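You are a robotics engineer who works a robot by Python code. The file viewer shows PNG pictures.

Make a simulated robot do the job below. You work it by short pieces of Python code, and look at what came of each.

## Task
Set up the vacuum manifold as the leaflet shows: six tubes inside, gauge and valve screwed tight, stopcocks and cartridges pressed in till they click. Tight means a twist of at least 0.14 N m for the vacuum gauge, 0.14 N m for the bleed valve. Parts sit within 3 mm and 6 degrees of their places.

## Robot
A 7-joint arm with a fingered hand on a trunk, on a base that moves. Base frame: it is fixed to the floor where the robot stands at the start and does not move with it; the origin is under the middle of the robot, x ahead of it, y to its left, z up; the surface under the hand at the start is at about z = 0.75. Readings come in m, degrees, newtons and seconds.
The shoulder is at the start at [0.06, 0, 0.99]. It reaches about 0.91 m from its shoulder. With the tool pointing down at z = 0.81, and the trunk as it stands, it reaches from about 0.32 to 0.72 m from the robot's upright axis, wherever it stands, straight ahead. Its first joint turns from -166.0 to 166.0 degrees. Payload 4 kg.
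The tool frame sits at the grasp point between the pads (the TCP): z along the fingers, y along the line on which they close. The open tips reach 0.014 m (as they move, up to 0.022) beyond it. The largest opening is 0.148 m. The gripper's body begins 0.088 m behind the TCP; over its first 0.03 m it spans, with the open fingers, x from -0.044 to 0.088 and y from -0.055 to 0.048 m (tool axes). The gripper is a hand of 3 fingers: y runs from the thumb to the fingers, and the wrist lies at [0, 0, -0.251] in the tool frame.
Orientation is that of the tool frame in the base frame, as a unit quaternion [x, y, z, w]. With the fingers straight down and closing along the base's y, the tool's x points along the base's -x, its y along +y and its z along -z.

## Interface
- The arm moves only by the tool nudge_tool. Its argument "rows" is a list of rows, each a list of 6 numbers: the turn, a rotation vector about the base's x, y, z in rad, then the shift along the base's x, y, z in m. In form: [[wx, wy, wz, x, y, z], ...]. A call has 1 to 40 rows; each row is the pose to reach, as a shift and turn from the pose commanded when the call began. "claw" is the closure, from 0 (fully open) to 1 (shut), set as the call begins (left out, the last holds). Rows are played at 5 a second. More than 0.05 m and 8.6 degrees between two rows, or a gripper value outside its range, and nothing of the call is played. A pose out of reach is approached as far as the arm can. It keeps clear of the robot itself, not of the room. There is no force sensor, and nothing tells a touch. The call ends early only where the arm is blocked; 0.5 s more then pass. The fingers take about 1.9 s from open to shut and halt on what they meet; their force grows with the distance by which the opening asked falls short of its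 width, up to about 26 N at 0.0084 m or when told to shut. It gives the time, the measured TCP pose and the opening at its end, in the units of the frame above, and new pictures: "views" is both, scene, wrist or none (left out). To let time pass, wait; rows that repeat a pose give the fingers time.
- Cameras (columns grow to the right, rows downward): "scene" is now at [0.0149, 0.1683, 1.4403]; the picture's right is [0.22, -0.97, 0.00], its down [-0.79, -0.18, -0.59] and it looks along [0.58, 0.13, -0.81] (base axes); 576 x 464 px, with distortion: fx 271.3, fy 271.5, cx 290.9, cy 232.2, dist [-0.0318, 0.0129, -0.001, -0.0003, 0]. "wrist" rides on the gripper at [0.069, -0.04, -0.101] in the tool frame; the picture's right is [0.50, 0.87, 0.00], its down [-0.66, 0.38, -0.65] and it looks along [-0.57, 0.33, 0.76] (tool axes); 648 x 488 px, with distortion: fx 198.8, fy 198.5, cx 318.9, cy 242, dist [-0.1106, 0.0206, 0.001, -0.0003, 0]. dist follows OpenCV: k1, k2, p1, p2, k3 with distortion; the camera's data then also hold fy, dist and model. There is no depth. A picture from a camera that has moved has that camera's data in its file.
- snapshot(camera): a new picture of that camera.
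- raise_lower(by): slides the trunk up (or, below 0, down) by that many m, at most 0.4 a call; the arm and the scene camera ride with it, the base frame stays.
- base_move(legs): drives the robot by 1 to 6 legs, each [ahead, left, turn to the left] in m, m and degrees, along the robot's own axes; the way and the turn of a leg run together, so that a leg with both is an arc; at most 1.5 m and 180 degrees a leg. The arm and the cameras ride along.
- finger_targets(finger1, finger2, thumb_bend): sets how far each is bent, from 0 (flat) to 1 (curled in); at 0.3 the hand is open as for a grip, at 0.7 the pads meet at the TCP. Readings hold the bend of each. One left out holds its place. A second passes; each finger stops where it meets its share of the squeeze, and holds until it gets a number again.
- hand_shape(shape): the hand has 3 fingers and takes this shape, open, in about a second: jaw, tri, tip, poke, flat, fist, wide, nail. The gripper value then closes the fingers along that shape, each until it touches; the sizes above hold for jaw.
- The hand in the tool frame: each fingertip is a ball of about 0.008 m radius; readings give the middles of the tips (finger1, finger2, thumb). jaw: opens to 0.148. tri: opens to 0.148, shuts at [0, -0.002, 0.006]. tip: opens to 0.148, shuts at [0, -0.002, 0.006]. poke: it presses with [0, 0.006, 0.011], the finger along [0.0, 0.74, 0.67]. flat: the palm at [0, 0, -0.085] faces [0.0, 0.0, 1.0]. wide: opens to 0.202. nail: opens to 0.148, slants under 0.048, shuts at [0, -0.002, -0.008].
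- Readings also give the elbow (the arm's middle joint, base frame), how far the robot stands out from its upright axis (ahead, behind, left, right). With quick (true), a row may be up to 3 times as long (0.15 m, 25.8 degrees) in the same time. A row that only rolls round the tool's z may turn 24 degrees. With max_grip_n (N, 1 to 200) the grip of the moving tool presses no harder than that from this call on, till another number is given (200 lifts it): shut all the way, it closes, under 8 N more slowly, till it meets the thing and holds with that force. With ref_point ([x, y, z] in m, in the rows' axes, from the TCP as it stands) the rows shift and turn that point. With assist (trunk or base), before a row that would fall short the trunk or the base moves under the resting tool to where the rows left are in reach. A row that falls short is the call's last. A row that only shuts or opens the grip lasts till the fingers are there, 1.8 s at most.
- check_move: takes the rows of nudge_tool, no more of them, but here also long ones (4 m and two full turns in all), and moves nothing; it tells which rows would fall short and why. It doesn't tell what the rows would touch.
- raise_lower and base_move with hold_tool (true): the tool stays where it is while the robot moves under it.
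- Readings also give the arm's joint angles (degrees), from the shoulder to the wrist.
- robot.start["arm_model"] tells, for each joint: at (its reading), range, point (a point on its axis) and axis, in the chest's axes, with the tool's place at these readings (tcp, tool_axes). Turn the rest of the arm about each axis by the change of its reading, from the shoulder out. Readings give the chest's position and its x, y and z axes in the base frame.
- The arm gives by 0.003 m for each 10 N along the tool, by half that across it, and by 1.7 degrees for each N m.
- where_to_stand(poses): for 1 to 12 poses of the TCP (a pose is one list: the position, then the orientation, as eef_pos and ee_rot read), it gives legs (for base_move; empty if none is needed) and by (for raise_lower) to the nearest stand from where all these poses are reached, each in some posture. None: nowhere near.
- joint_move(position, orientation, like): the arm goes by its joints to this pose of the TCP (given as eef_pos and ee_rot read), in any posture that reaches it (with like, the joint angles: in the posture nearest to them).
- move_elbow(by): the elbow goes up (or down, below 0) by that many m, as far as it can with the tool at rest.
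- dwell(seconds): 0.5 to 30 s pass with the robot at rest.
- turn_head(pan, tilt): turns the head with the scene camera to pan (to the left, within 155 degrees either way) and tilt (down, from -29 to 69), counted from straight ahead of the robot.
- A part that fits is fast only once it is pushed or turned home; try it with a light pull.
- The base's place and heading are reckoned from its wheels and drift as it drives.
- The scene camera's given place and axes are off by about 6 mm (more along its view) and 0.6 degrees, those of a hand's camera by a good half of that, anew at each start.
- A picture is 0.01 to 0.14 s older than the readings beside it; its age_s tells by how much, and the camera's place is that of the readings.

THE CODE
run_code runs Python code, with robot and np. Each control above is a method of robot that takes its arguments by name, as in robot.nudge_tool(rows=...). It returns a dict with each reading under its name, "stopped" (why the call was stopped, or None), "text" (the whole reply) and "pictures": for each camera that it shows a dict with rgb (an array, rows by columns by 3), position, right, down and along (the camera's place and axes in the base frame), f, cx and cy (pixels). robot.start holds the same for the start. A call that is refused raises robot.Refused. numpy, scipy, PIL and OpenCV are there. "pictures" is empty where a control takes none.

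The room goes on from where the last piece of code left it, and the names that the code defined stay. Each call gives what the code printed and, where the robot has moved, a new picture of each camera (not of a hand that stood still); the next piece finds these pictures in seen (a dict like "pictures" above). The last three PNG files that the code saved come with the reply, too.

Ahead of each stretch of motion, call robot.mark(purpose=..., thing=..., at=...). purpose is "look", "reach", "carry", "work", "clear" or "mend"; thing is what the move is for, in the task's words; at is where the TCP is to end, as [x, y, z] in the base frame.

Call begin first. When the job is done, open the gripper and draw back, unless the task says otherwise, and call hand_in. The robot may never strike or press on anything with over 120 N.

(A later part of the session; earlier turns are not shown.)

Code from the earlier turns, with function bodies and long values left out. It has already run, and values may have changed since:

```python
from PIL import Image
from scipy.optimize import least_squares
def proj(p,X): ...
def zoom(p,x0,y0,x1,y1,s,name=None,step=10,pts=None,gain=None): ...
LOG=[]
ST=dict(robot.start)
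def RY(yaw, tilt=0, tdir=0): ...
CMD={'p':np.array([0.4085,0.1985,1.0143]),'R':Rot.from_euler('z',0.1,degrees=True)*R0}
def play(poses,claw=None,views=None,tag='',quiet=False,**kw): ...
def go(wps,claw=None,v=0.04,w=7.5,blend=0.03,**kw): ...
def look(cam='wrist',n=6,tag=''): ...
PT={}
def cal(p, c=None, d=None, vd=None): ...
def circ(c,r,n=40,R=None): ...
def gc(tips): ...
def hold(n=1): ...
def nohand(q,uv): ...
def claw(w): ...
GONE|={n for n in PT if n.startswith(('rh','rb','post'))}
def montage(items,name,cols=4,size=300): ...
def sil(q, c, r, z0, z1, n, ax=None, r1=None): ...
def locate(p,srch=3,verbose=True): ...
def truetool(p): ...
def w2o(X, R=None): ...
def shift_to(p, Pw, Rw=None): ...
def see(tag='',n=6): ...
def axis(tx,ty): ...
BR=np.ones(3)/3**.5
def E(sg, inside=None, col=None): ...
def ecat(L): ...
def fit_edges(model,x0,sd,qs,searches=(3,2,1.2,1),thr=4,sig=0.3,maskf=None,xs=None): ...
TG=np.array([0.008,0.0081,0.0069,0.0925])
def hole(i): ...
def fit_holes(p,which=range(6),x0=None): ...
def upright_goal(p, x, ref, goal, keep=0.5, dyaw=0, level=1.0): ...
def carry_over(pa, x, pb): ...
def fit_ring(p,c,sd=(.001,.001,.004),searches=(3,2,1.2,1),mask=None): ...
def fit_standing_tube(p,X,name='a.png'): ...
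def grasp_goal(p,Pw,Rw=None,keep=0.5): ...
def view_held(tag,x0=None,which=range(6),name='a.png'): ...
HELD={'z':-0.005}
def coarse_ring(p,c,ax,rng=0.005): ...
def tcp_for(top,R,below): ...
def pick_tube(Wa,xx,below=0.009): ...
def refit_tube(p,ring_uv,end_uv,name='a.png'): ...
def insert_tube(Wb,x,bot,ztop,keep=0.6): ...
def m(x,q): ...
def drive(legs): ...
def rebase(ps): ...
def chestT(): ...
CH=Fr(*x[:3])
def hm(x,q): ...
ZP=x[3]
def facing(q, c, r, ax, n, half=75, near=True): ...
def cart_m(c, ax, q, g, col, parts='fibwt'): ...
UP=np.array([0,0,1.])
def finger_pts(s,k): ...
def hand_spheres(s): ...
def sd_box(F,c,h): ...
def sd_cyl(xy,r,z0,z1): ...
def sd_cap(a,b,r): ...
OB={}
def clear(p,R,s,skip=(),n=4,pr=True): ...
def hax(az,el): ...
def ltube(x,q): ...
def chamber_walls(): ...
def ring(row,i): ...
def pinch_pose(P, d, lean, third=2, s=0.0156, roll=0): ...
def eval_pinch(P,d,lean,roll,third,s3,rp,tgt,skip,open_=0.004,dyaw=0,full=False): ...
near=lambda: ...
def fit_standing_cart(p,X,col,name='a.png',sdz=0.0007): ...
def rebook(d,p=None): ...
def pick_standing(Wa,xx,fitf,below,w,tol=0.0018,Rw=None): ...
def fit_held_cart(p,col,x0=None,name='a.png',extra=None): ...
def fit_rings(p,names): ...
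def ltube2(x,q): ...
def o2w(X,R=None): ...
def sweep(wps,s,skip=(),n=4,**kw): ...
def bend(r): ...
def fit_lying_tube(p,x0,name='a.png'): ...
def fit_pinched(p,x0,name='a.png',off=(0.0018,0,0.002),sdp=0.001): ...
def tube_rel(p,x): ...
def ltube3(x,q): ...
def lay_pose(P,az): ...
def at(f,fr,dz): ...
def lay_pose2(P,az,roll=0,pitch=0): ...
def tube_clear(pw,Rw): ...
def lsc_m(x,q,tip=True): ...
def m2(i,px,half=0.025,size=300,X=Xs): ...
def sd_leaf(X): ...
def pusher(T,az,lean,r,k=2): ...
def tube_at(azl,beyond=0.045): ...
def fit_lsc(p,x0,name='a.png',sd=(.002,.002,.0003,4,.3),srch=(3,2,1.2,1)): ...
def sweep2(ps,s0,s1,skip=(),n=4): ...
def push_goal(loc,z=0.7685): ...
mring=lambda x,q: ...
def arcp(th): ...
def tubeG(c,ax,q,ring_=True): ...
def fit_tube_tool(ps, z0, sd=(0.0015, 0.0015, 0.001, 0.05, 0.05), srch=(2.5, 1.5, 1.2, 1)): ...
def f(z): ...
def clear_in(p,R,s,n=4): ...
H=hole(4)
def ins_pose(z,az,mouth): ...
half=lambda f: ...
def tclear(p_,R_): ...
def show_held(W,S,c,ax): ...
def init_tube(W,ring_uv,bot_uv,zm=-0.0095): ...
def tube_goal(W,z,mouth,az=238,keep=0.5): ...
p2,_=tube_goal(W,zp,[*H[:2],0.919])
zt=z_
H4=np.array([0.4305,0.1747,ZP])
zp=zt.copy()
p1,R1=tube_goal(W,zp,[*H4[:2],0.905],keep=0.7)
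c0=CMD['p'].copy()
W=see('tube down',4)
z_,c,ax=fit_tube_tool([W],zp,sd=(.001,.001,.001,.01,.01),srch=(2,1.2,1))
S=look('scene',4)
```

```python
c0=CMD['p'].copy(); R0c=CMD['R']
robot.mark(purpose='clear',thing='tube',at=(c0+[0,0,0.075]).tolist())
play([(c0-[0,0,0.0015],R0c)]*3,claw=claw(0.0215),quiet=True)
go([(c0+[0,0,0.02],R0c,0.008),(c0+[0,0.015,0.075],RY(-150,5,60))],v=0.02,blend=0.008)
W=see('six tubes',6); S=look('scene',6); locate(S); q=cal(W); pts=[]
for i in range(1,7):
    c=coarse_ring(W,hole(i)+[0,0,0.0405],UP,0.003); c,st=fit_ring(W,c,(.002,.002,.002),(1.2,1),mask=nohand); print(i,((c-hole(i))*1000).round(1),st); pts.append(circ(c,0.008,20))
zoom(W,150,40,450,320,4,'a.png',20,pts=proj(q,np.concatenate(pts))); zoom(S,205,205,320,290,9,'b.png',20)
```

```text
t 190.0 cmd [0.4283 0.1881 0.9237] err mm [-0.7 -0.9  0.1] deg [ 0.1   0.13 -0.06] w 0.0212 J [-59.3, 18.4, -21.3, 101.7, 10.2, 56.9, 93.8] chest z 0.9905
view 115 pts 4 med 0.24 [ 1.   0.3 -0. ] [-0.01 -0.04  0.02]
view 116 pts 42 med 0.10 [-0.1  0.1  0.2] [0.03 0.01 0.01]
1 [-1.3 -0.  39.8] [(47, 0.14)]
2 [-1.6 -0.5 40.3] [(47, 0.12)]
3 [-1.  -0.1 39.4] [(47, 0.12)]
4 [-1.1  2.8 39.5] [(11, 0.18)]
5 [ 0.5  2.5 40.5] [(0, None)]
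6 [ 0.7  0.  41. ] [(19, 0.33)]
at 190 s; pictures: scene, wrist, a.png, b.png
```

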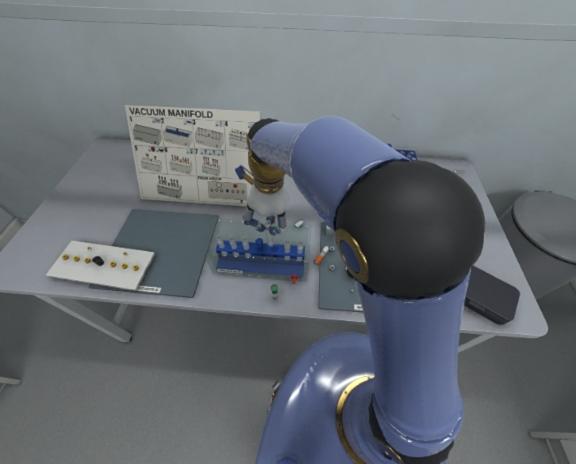

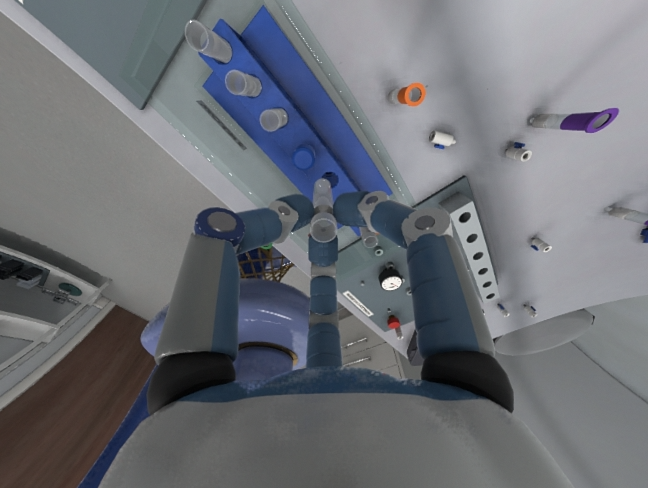

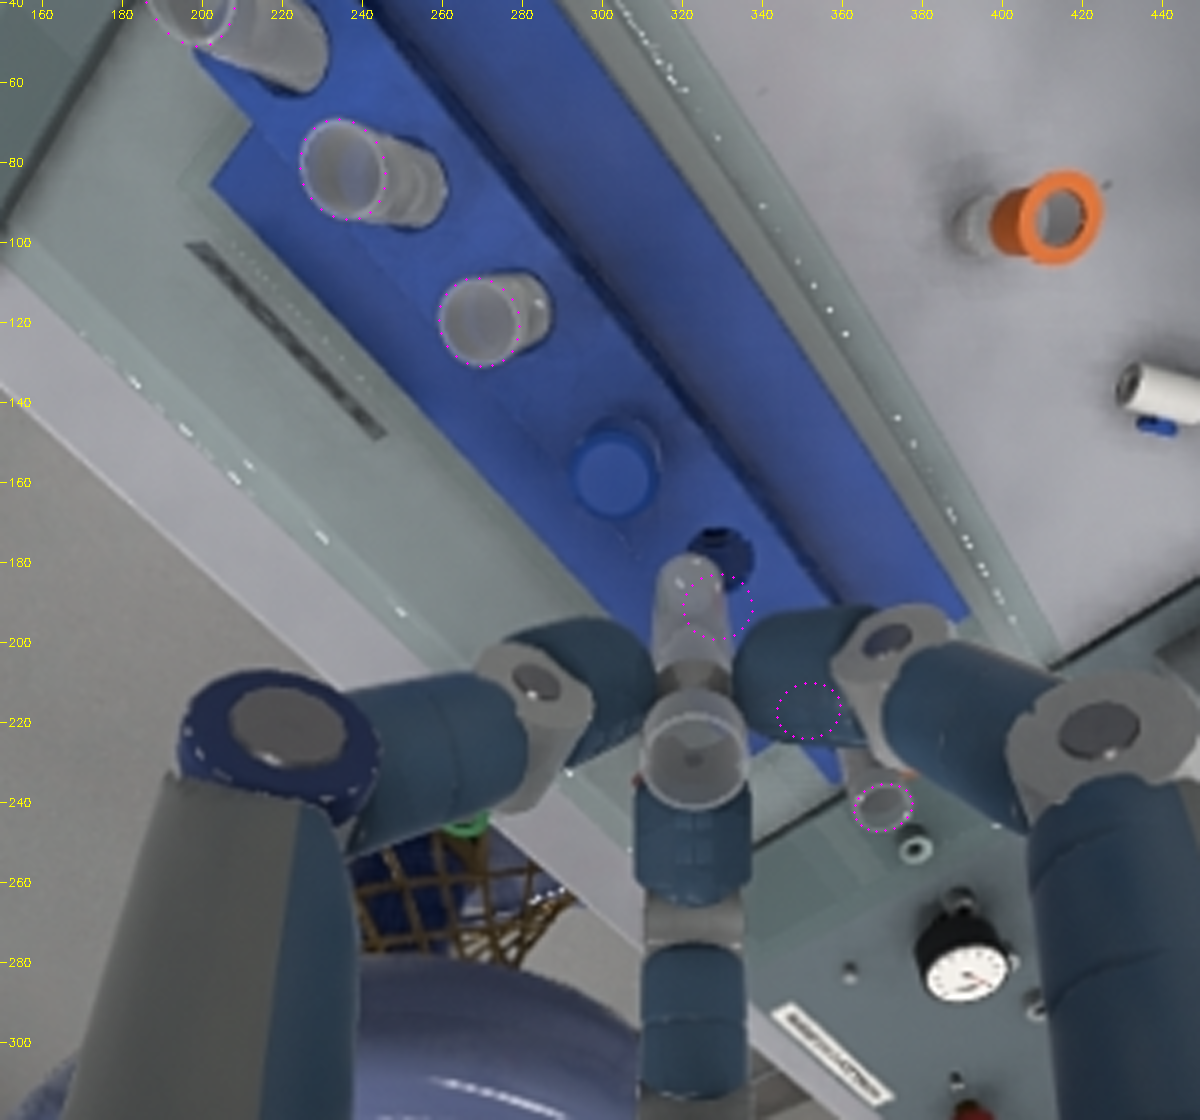

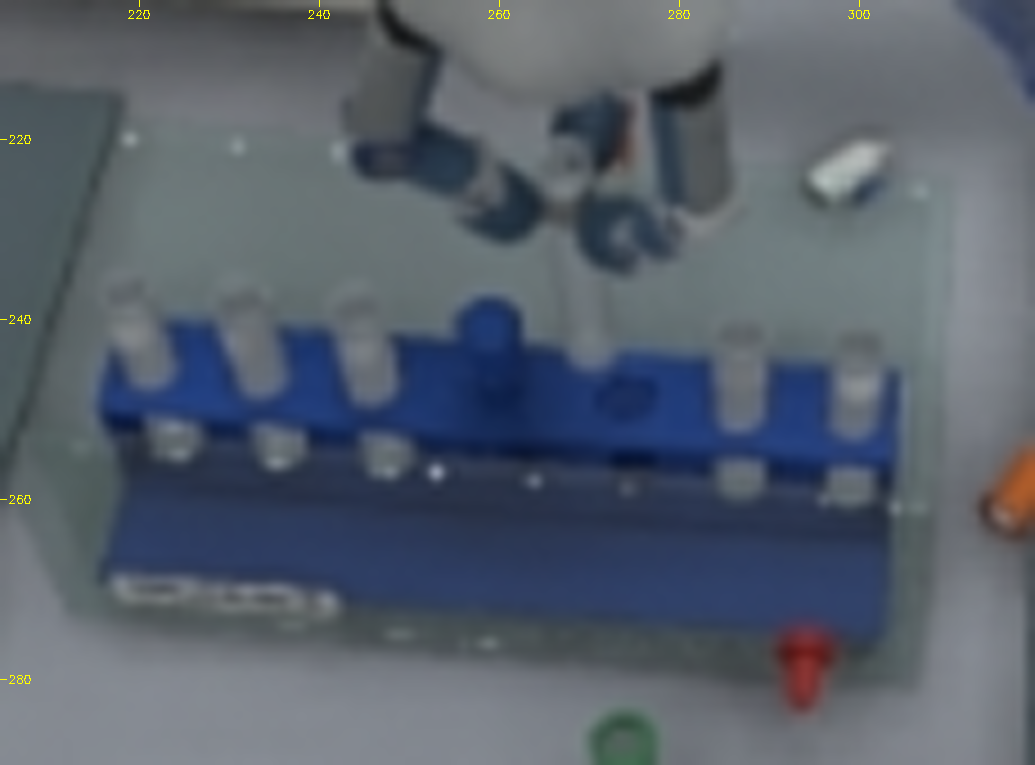

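```python
print(ST['fingertips'],gc(ST['fingertips']),ST['bend'],ST['width'])
robot.mark(purpose='mend',thing='tube',at=CMD['p'].tolist())
play(hold(1),claw=claw(0.012),max_grip_n=200)
W=see('regrip',6); print(ST['fingertips'],gc(ST['fingertips']),ST['bend']); S=look('scene',6); locate(S)
z0=init_tube(W,[323.3,229],[321.8,186.5],-0.010)
z_,c,ax=fit_tube_tool([W,S],z0,sd=(.001,.001,.001,.03,.03),srch=(2,1.2,1)); show_held(W,S,c,ax)
```

```text
[[0.0134, 0.0066, 0.0036], [-0.0123, 0.0071, 0.0054], [0.0001, -0.0149, 0.0043]] (array([ 0.00041227, -0.00022945]), np.float64(0.01467387376926744)) [0.66, 0.67, 0.64] 0.0212
t 191.3 cmd [0.4283 0.1881 0.9237] err mm [-0.6 -0.8 -0.1] deg [ 0.1   0.13 -0.06] w 0.0131 J [-59.3, 18.4, -21.3, 101.8, 10.3, 56.8, 93.8] chest z 0.9905
view 117 pts 4 med 0.19 [ 1.1  0.4 -0.1] [ 0.   -0.04  0.03]
[[0.0105, 0.006, 0.0048], [-0.01, 0.0044, 0.0037], [0.0003, -0.0139, 0.0054]] (array([ 0.0007793, -0.0015816]), np.float64(0.012327722202496718)) [0.69, 0.69, 0.66]
view 118 pts 42 med 0.10 [-0.1  0.1  0.2] [0.02 0.01 0.01]
tool [ 0.0046 -0.0013 -0.009   0.1376 -0.0554] [0.0003 0.0002 0.0006 0.0041 0.0041] [(22, 0.4), (7, 0.11)] mouth [0.4292 0.1885 0.9336] axis [0.051 0.039 0.998] bottom [0.4247 0.1851 0.8458]
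at 191 s; pictures: scene, wrist, a.png
```

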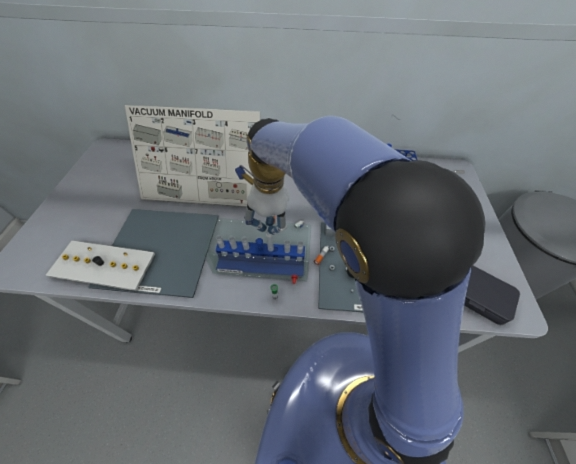

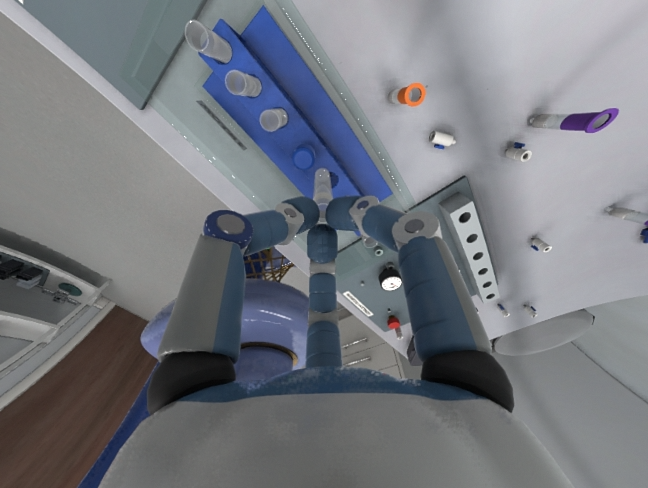

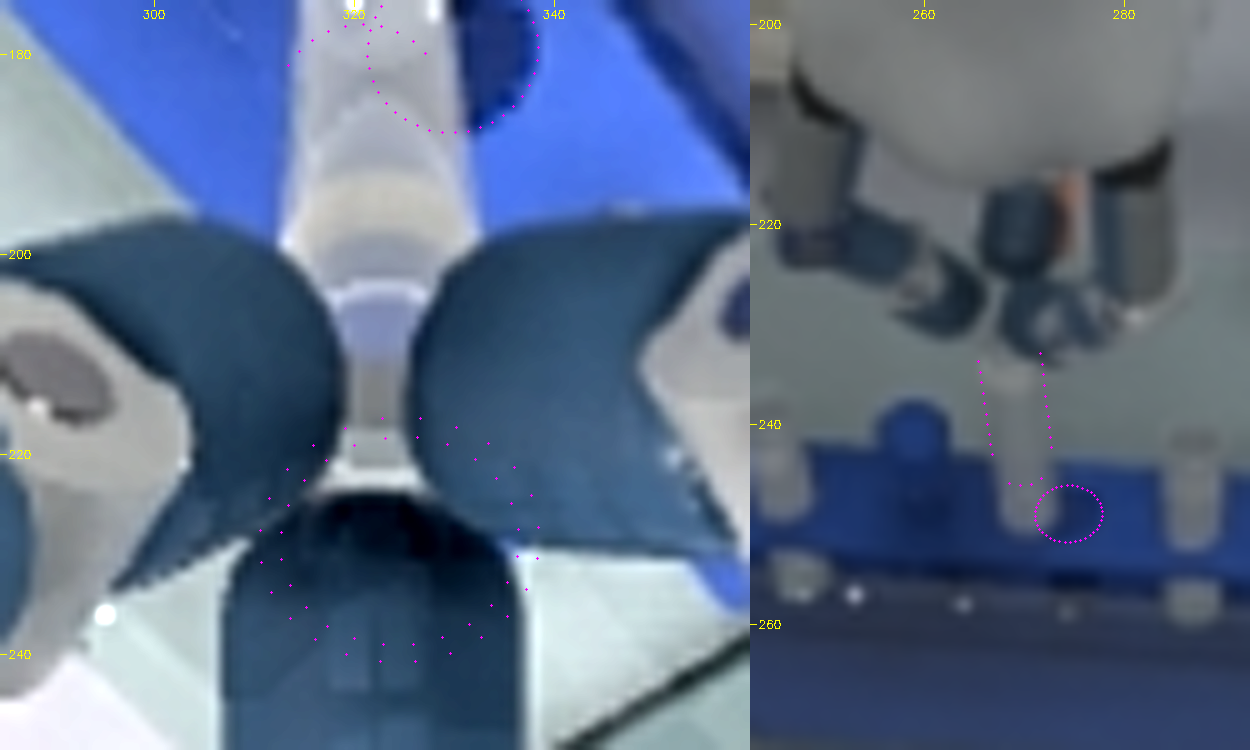

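```python
W=see('tube on plate',8); S=look('scene',8); locate(S); print(ST['t'])
a=zoom(W,295,160,355,235,10,None,10,gain=True); b=zoom(S,250,220,290,265,16,None,10,gain=True); Image.fromarray(np.hstack([a[:720],b])).save('a.png')
q=cal(W); qs=cal(S)
def stm(x,q):
    ax=axis(x[3],x[4]); b=np.array(x[:3]); c=b+ax*0.088
    if q['cam']=='wrist': return ecat([E(s,b+ax*0.03,BR) for s in sil(q,b,0.008,0.004,0.05,10,ax)]+[E(facing(q,b+ax*0.002,0.008,ax,8,60,True),b+ax*0.01,BR),E(facing(q,c,TG[1],ax,4,15,True),c,BR),E(facing(q,c,TG[2],ax,4,15,True),c,-BR),E(facing(q,c,TG[2],ax,4,15,False),c,-BR),E(facing(q,c,TG[1],ax,4,15,False),c,BR)])
    return ecat([E(s,b+ax*0.03,BR) for s in sil(q,b,0.008,0.004,0.06,12,ax)]+[E(facing(q,b+ax*0.002,0.008,ax,6,60,True),b+ax*0.01,BR)])
def f(x):
    ax=axis(x[3],x[4]); b=x[:3]; return np.r_[proj(q,b+ax*0.088)[0]-[322.8,213],proj(qs,b+ax*0.002)[0]-[270,248.3],proj(q,b+ax*0.002)[0]-[322,176.5],(b[2]-ZP)*300]
r=least_squares(f,[0.427,0.188,ZP,0,0]); print(r.x.round(4),r.fun.round(1))
x,sd,st=fit_edges(stm,r.x,[.002,.002,.002,2,2],[q,qs],searches=(1.5,1.2,1),thr=2); print(x.round(4),sd.round(4),st,'off hole',((x[:3]-H4)*1000).round(1))
a=zoom(W,295,160,355,235,10,None,10,gain=True,pts=proj(q,np.r_[stm(x,q)[0],circ(H4,0.0094)])); b=zoom(S,250,220,290,265,16,None,10,gain=True,pts=proj(qs,np.r_[stm(x,qs)[0],circ(H4,0.0094)])); Image.fromarray(np.hstack([a[:720],b])).save('b.png')
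tp,tR=truetool(W); print((tR.apply(np.array(W['tips']))+tp).round(4),(x[:3]+axis(x[3],x[4])*0.088).round(4))
```

```text
view 119 pts 4 med 0.18 [ 1.1  0.4 -0.1] [ 0.   -0.04  0.02]
view 120 pts 42 med 0.10 [-0.1  0.1  0.2] [0.02 0.01 0.01]
191.3
[0.426  0.1844 0.8177 0.2852 0.4306] [-0.   0.   0.7  0.6 -0.1 -0.3  0.7]
[ 0.4267  0.1858  0.8189  0.1794 -0.1671] [1.000e-04 1.000e-04 4.000e-04 2.183e-01 1.550e-01] [(44, 0.11), (21, 0.13)] off hole [-3.8 11.1  3.7]
[[0.4385 0.1863 0.9199]
 [0.4199 0.1773 0.9196]
 [0.4197 0.1984 0.9195]] [0.4269 0.1855 0.9069]
at 191 s; pictures: a.png, b.png
```

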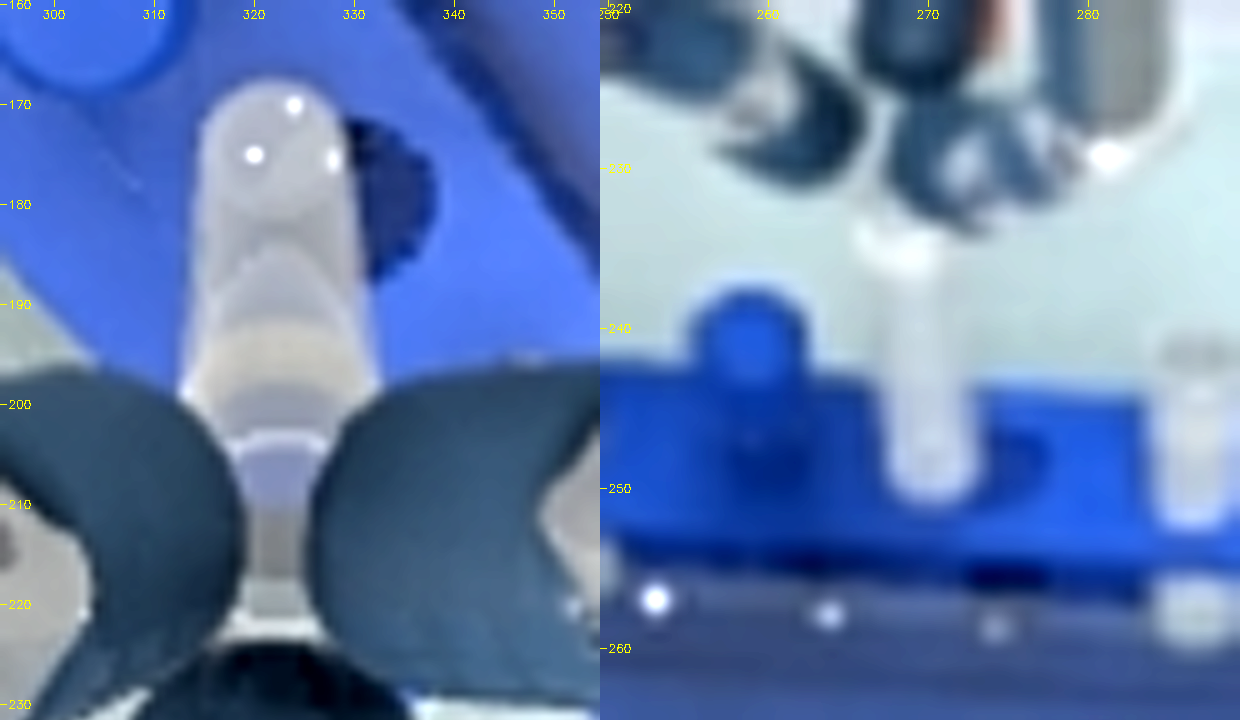

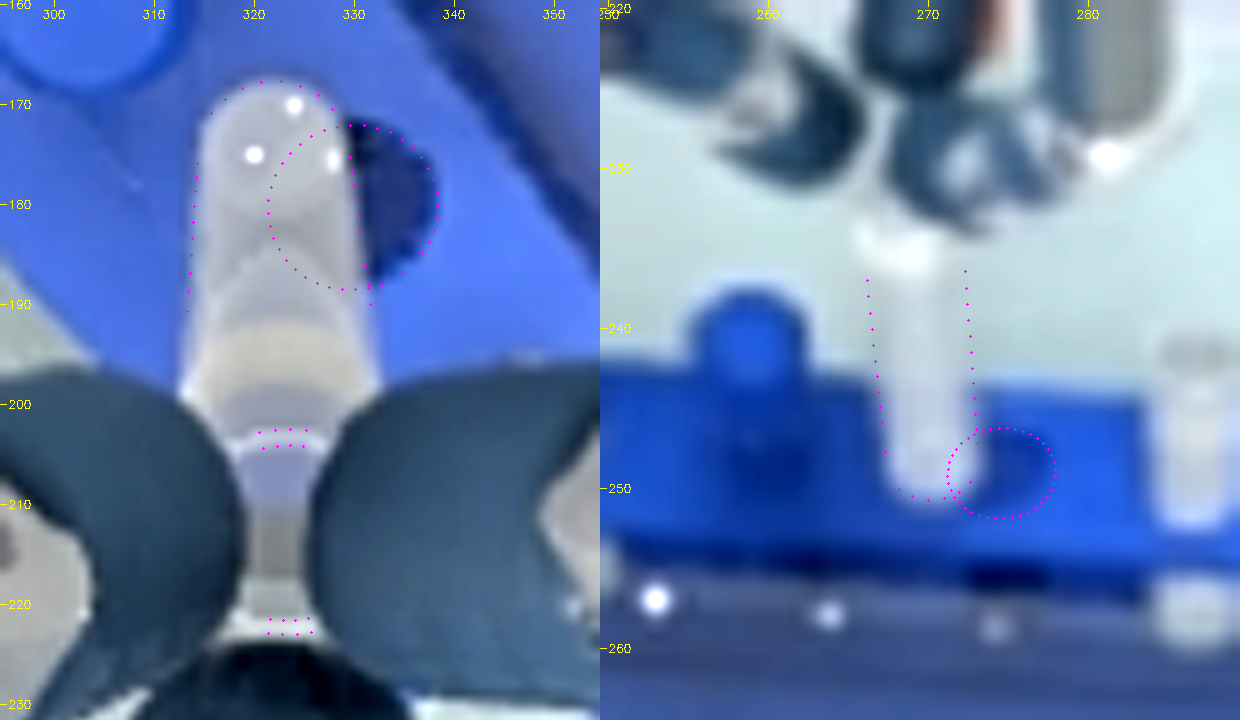

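```python
top=np.array([0.4269,0.1856,0.9062]); Rv=RY(-148)
pc,R=grasp_goal(W,tcp_for(top,Rv,0.010),Rv,keep=0.6); print(pc-CMD['p'])
robot.mark(purpose='mend',thing='tube',at=pc.tolist())
c0=CMD['p'].copy()
play([(c0+[0,0,0.001],CMD['R']),(np.r_[pc[:2],c0[2]+0.002],R),(np.r_[pc[:2],c0[2]],R)],claw=claw(0.032))
Wa=see('above standing tube',6); print(ST['fingertips']); xx=fit_standing_tube(Wa,top)
```

```text
[ 0.00055678 -0.0007008  -0.02252231]
t 192.2 cmd [0.4288 0.1874 0.9237] err mm [ 0.4 -0.7  1.6] deg [ 0.02 -0.04 -0.37] w 0.0289 J [-59.3, 22.0, -21.1, 96.5, 8.5, 63.1, 93.9] chest z 0.9905
view 121 pts 4 med 0.13 [0.6 0.6 0.3] [ 0.03 -0.04 -0.01]
[[0.0217, 0.0121, 0.0062], [-0.0217, 0.0129, 0.0063], [-0.0005, -0.024, 0.006]]
ring [0.4263 0.1848 0.9058] [(48, 0.11)] tube [0.4264 0.1851 0.9063] [(92, 0.13)] in tool [-1.8 -0.3 18.2] err [ 0.9 -0.5  0.8]
at 192 s; pictures: scene, wrist, a.png
```

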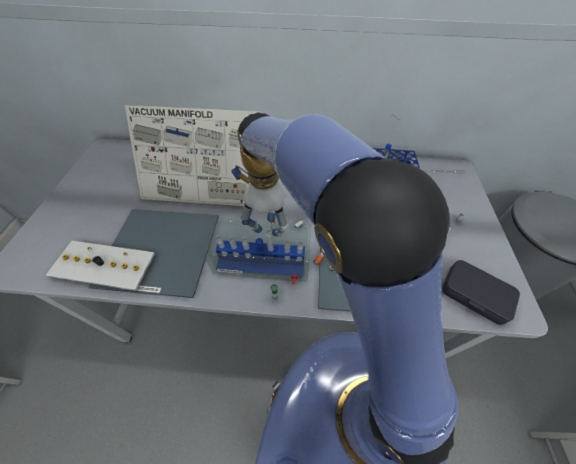

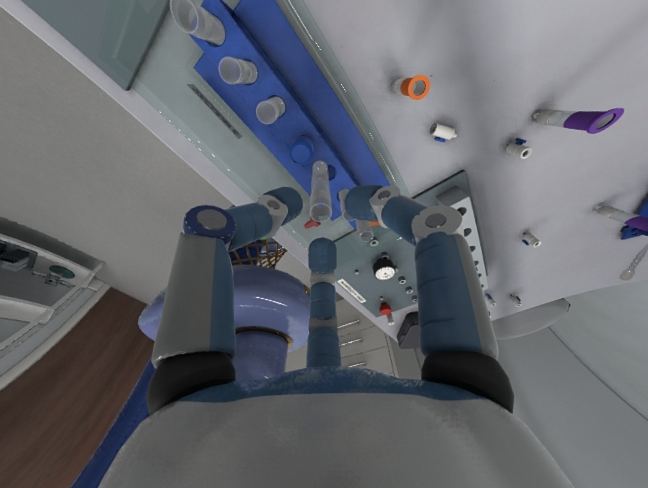

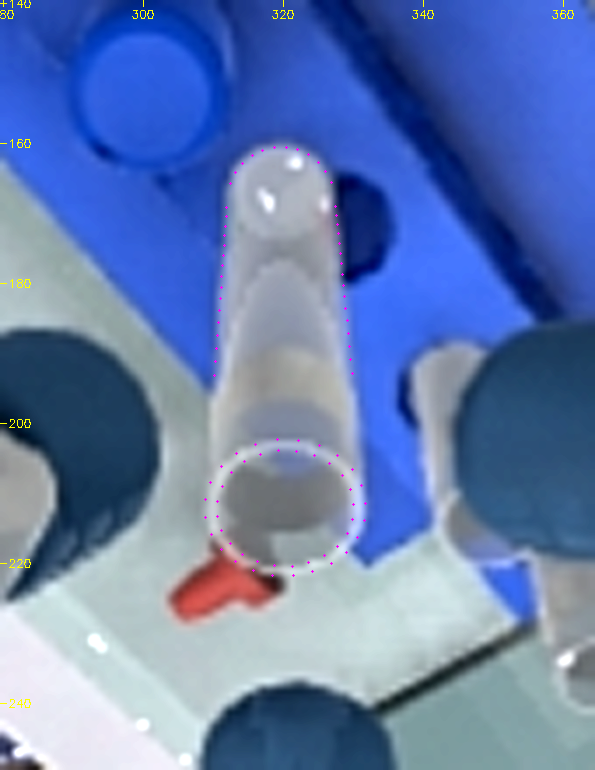

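```python
tR=truetool(Wa)[1]
pc,R=grasp_goal(Wa,tcp_for(xx,tR,0.011),None,keep=0.6)
go([(pc+UP*0.016,R),(pc,R)],v=0.008,blend=0.003)
Wb=see('at standing tube',5); x2=fit_standing_tube(Wb,xx); tp,tR=truetool(Wb); m=tR.inv().apply(x2[:3]-[0,0,0.011]-tp); print('axis at tips',(m*1000).round(1))
if np.hypot(*m[:2])<0.002:
    r=play(hold(1),claw=claw(0.009),max_grip_n=200); print(r['fingertips'],gc(r['fingertips']))
    HELD['z']=tR.inv().apply(x2[:3]-tp)[2]; HELD['ax']=tR.inv().apply([0,0,1])
    H=H4; Wc,x,bot=view_held('regripped')
```

```text
t 193.4 cmd [0.4276 0.1865 0.9001] err mm [-0.7  0.3  0.8] deg [ 0.02 -0.04 -0.37] w 0.029 J [-59.1, 23.2, -20.7, 99.2, 9.1, 59.2, 93.5] chest z 0.9905
view 122 pts 3 med 0.24 [0.1 0.6 0.1] [ 0.01 -0.03 -0.01]
ring [0.4265 0.1849 0.9059] [(48, 0.13)] tube [0.4267 0.1854 0.9066] [(90, 0.13)] in tool [ 0.2  0.3 -5.9] err [0.5 0.2 0.5]
axis at tips [0.2 0.3 5.1]
t 194.7 cmd [0.4276 0.1865 0.9001] err mm [-0.8  0.2  0.9] deg [ 0.02 -0.04 -0.37] w 0.0151 J [-59.1, 23.2, -20.7, 99.2, 9.1, 59.2, 93.5] chest z 0.9905
[[0.0114, 0.0062, 0.0052], [-0.0101, 0.0061, 0.0033], [-0.0002, -0.0126, 0.0051]] (array([ 0.00067937, -0.00016386]), np.float64(0.012467186890423069))
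view 123 pts 3 med 0.23 [0.1 0.7 0. ] [ 0.01 -0.03 -0.01]
held [ 0.4268  0.1863  0.9077 -0.1914  0.6105] [(47, 0.16)] [(91, 0.13)] top in tool [ 0.9 -0.4 -6.9] bottom in tool [ 0.5  0.3 85.6]
err [0.4 0.1 0.7] bottom off [-3.4 10.6 -0.1]
at 195 s; pictures: scene, wrist, a.png
```

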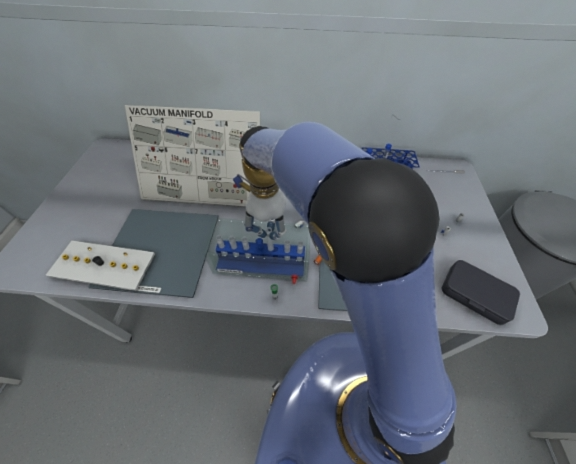

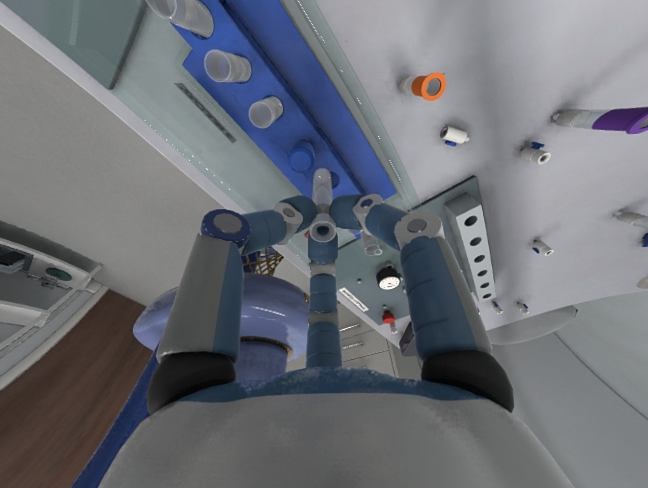

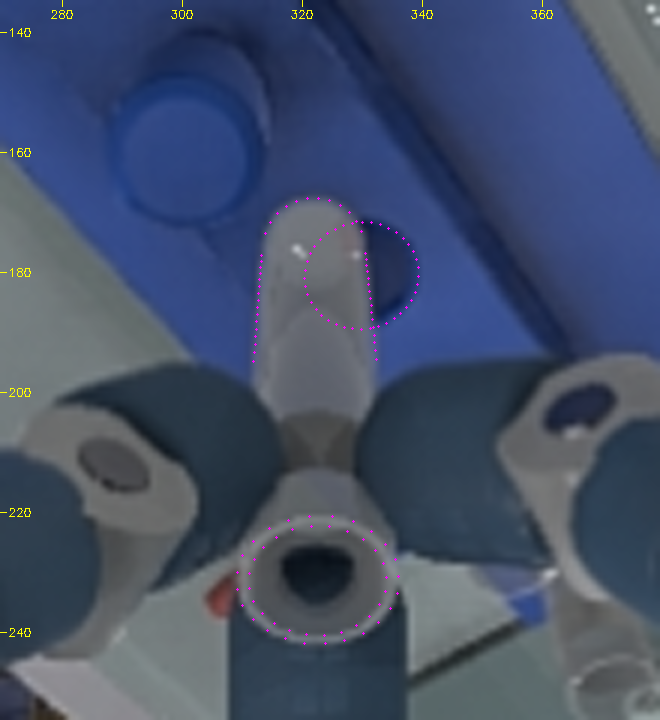

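```python
p,R=upright_goal(Wc,x,bot,H+[0,0,0.004],keep=0.8); c0=CMD['p'].copy()
robot.mark(purpose='carry',thing='tube',at=(p-[0,0,0.052]).tolist())
go([(c0+[0,0,0.005],CMD['R']),(p+[0,0,0.001],R),(p,R)],v=0.006,blend=0.002)
Wd,x,bot=view_held('over hole 4 again',lambda p:carry_over(Wc,x,p))
```

```text
t 195.8 cmd [0.4313 0.175  0.9042] err mm [ 2.  -0.9  0.1] deg [-0.15 -0.1   0.11] w 0.0151 J [-57.6, 22.0, -20.8, 100.2, 9.3, 59.1, 91.1] chest z 0.9905
view 124 pts 3 med 0.34 [ 1.7 -0.   0.4] [ 0.02 -0.03  0.03]
held [ 0.4314  0.1745  0.911  -0.0719  0.0446] [(47, 0.11)] [(91, 0.12)] top in tool [ 1.  -0.5 -7. ] bottom in tool [ 0.6  0.2 85.5]
err [ 1.3 -0.2 -0.1] bottom off [ 1.  -0.2  3.3]
at 196 s; pictures: scene, wrist, a.png
```

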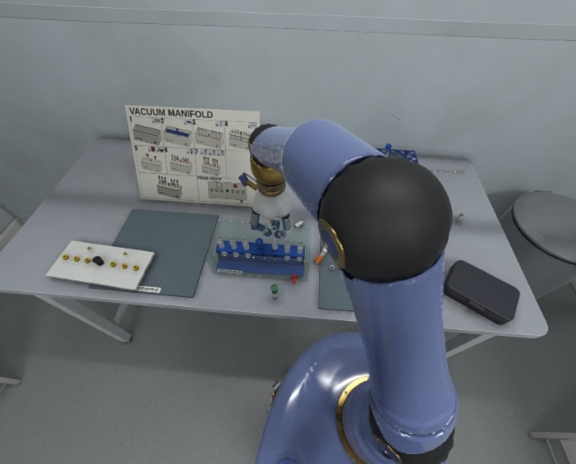

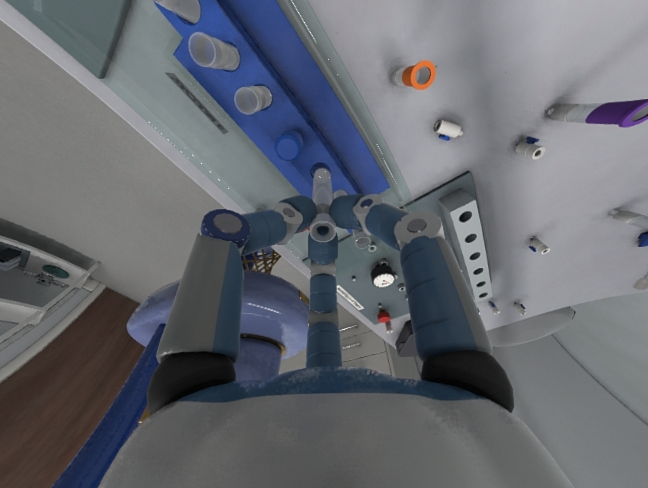

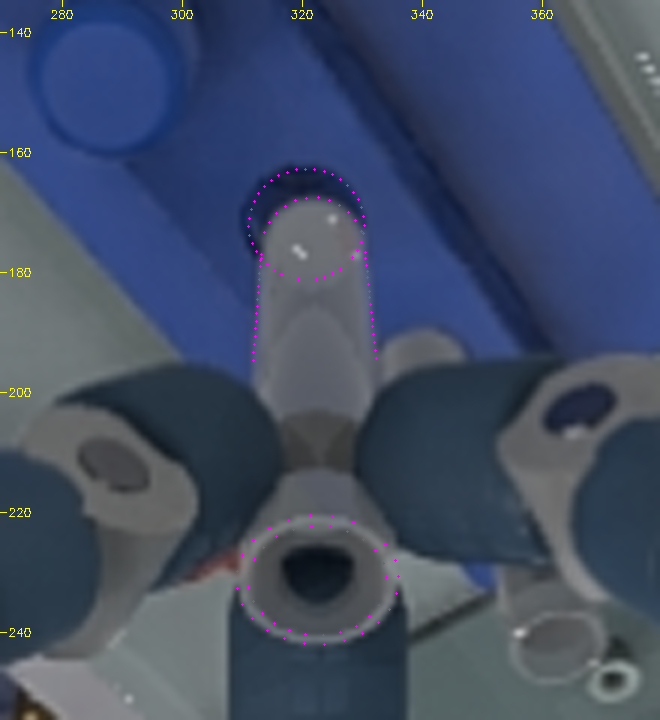

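```python
We=insert_tube(Wd,x,bot,0.8585,keep=0.7)
print(clear_in(*truetool(We),0.0215))
```

```text
t 197.7 cmd [0.4307 0.1751 0.8516] err mm [ 1.8 -1.3 -0.6] deg [-0.2  -0.17  0.11] w 0.0151 J [-56.4, 26.2, -19.5, 104.3, 11.3, 51.0, 89.3] chest z 0.9905
view 125 pts 1 med 0.07 [ 0.   0.3 -0.1] [-0.    0.   -0.01]
top [0.431  0.1729 0.8579] [(48, 0.12)] off hole [ 0.5 -1.8] moved in hand [-0.1 -0.2 -0.2] [[0.0102, 0.0062, 0.005], [-0.0101, 0.0061, 0.0033], [-0.0002, -0.0126, 0.0051]]
[(1.1, 't5', 'f2tip'), (3.0, 'knob', 'thtip'), (4.5, 'wB', 'f1mid'), (17.9, 'wF', 'f2mid')]
at 198 s; pictures: scene, wrist, a.png
```

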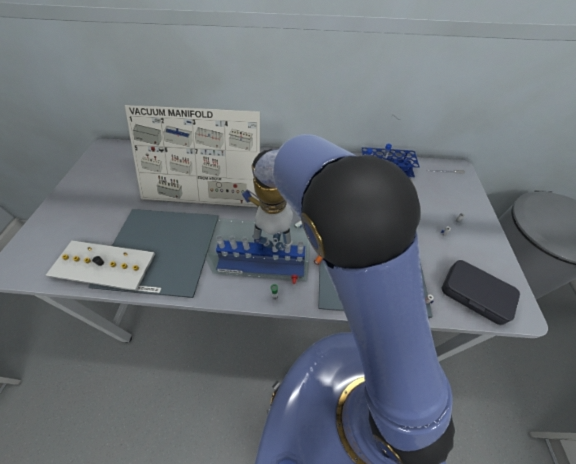

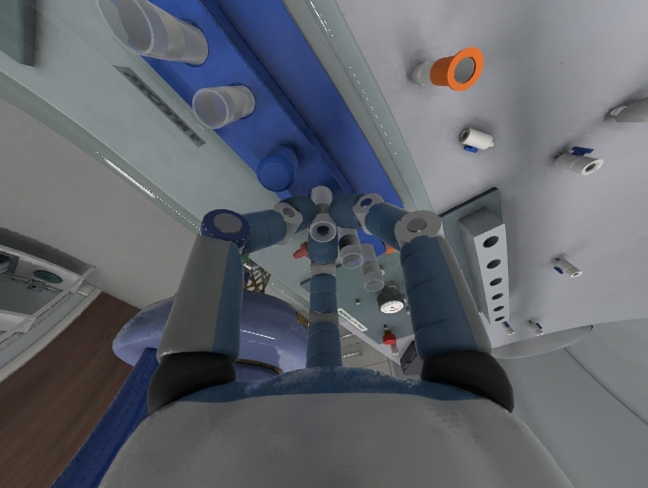

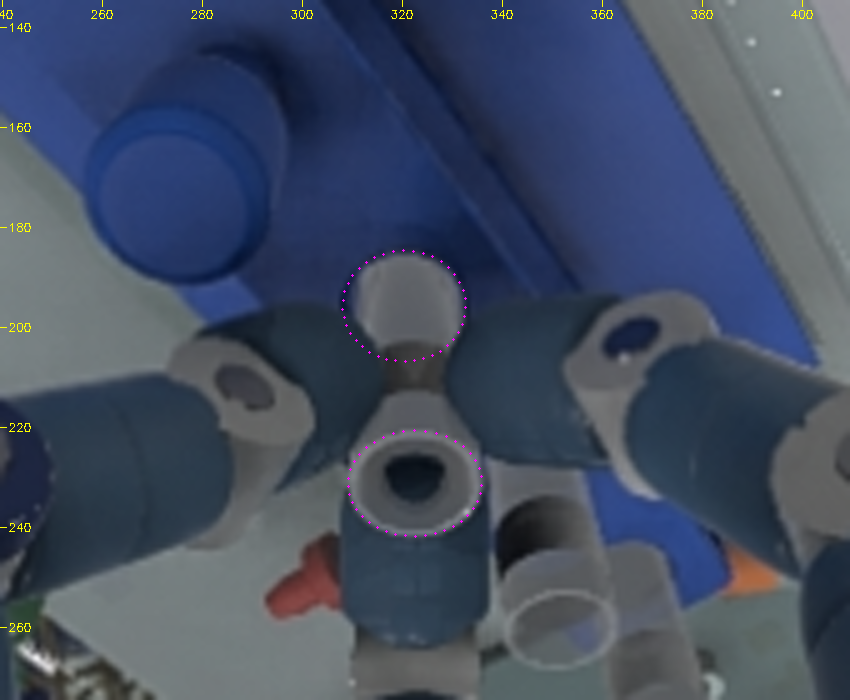

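```python
def let_go(w,thing,rmin,up=0.04,shift=(0,0,0)):
    p0=CMD['p'].copy(); robot.mark(purpose='clear',thing=thing,at=(p0+[0,0,up]).tolist())
    play([(p0+shift,CMD['R'])]*2,claw=claw(w),quiet=True); g=gc(ST['fingertips']); print('let go',ST['fingertips'],round(g[1],4))
    if g[1]<rmin:
        play(hold(1),claw=claw(w+0.006),quiet=True); g=gc(ST['fingertips']); print('wider',ST['fingertips'],round(g[1],4))
    return g[1]>=rmin
ok=let_go(0.028,'tube',0.0185,shift=(-0.0005,0.001,0))
if ok:
    c0=CMD['p'].copy(); go([(c0+[0,0,0.02],CMD['R'],0.01),(c0+[0,0.01,0.085],CMD['R'])],v=0.025,blend=0.006)
    W=see('six tubes',6); S=look('scene',6); locate(S); q=cal(W); pts=[]
    for i in range(1,7):
        c=coarse_ring(W,hole(i)+[0,0,0.0405],UP,0.003); c,st=fit_ring(W,c,(.002,.002,.002),(1.2,1),mask=nohand); print(i,((c-hole(i))*1000).round(1),st); pts.append(circ(c,0.008,20))
    zoom(W,150,20,450,300,4,'a.png',20,pts=proj(q,np.concatenate(pts))); zoom(S,205,205,320,290,9,'b.png',20)
```

```text
let go [[0.0168, 0.0089, 0.0046], [-0.0153, 0.009, 0.005], [0.0003, -0.0187, 0.0048]] 0.0185
wider [[0.0207, 0.0126, 0.006], [-0.0214, 0.0122, 0.0059], [0.0003, -0.0253, 0.0056]] 0.0247
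t 200.9 cmd [0.4302 0.1861 0.9366] err mm [1.3 0.8 0.5] deg [-0.05 -0.25  0.11] w 0.0336 J [-58.4, 20.9, -20.2, 95.5, 8.1, 64.6, 93.5] chest z 0.9905
view 126 pts 3 med 0.19 [0.8 0.9 0.9] [ 0.03 -0.   -0.  ]
view 127 pts 40 med 0.10 [-0.1  0.1  0.2] [0.03 0.01 0.01]
1 [-0.8 -1.4 39.9] [(46, 0.18)]
2 [-1.4 -1.7 39.4] [(47, 0.12)]
3 [-0.8 -1.5 38.8] [(48, 0.12)]
4 [-1.  -1.8 38.6] [(47, 0.23)]
5 [ 0.5 -1.5 40.5] [(0, None)]
6 [ 0.8 -1.  40.8] [(26, 0.27)]
at 201 s; pictures: scene, wrist, a.png, b.png
```

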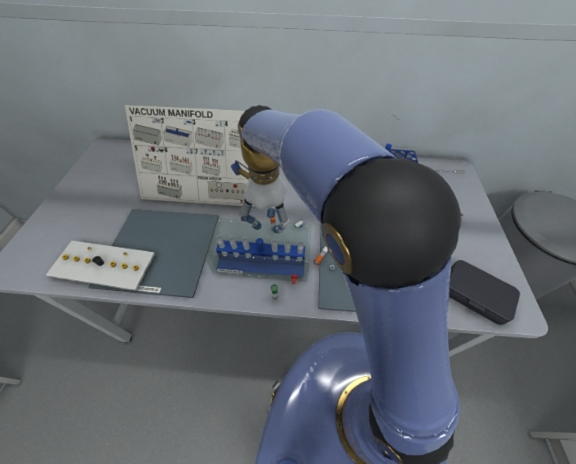

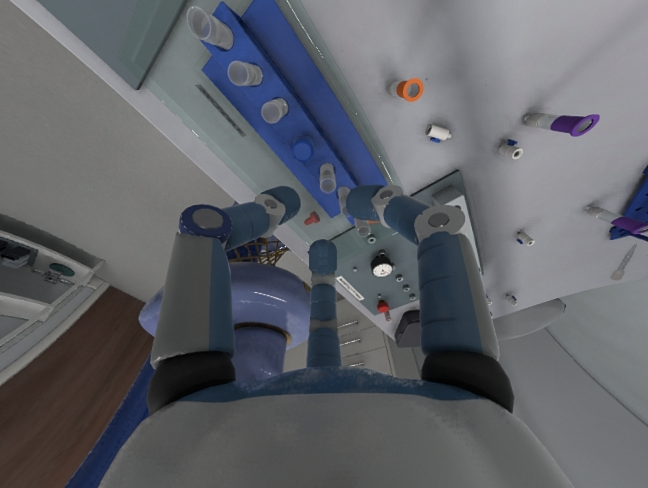

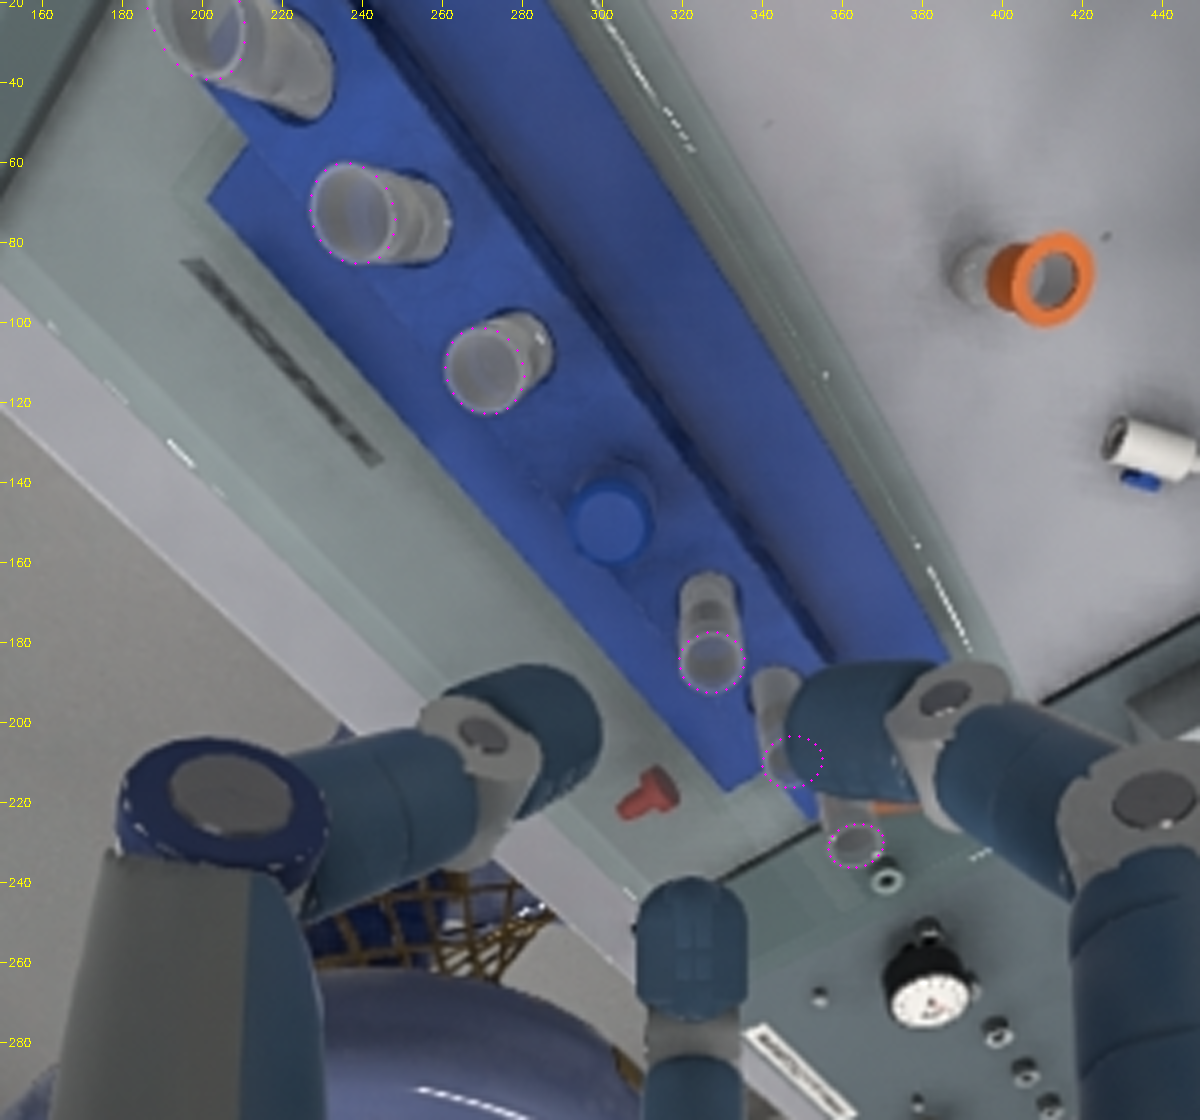

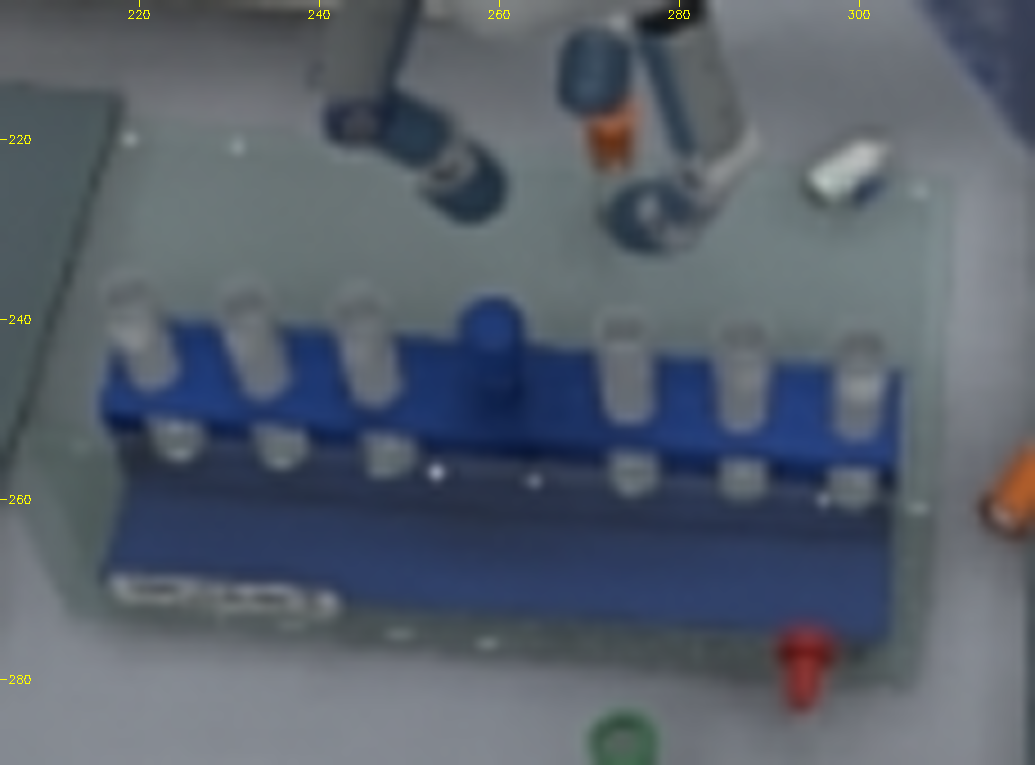

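```python
xh=fit_holes(W); print('rack in chamber',(CH.l(np.array([[*xh[:2],0]]))*1000).round(1))
del OB['t6']
Xl=np.array([0.291,0.654,0.777]); cand=[]
for p in LOG if isinstance(LOG,list) else LOG.values():
    q=cal(p); v=Xl-q['position']
    if v@q['along']>0.05:
        uv=proj(q,Xl)[0]; Hh,Ww=p['rgb'].shape[:2]
        if 10<uv[0]<Ww-10 and 10<uv[1]<Hh-10 and np.degrees(np.arccos(v@q['along']/np.linalg.norm(v)))<62: cand.append((round(np.linalg.norm(v)/p['f']*1000,2),p['id'],p['cam'],uv.round()))
print(sorted(cand,key=lambda c:c[0])[:14])
best=sorted(cand,key=lambda c:c[0])[:6]
montage([(LOG[c[1]],Xl,0.16,None) for c in best],'a.png',3,420)
print({k:v.round(4) for k,v in PT.items() if k.startswith('lid')},GONE)
```

```text
holes [0.4247 0.2148 8.688  0.8149] [(51, 0.36)]
rack in chamber [[-0.3  0.3  0. ]]
[(np.float64(2.13), 6, 'wrist', array([519., 136.])), (np.float64(2.19), 27, 'wrist', array([532., 244.])), (np.float64(2.22), 26, 'wrist', array([523., 238.])), (np.float64(2.26), 33, 'wrist', array([557., 270.])), (np.float64(2.28), 23, 'wrist', array([515., 235.])), (np.float64(2.28), 24, 'wrist', array([515., 235.])), (np.float64(2.39), 22, 'wrist', array([501., 221.])), (np.float64(2.39), 32, 'wrist', array([533., 249.])), (np.float64(2.45), 31, 'wrist', array([521., 236.])), (np.float64(2.47), 37, 'wrist', array([620., 179.])), (np.float64(2.48), 36, 'wrist', array([621., 181.])), (np.float64(2.6), 28, 'wrist', array([520., 251.])), (np.float64(2.94), 17, 'wrist', array([564., 240.])), (np.float64(2.96), 2, 'scene', array([202., 271.]))]
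{'lidFL': array([0.2209, 0.7841, 0.7747]), 'lidFR': array([0.2439, 0.514 , 0.7776]), 'lidBL': array([0.3388, 0.7944, 0.7759]), 'lidBR': array([0.3617, 0.5268, 0.775 ])} {'rh1', 'rh2', 'rh5', 'post', 'rh3', 'rbFL', 'rbFR', 'rh6', 'rbBR', 'rh4'}
at 201 s; pictures: a.png
```

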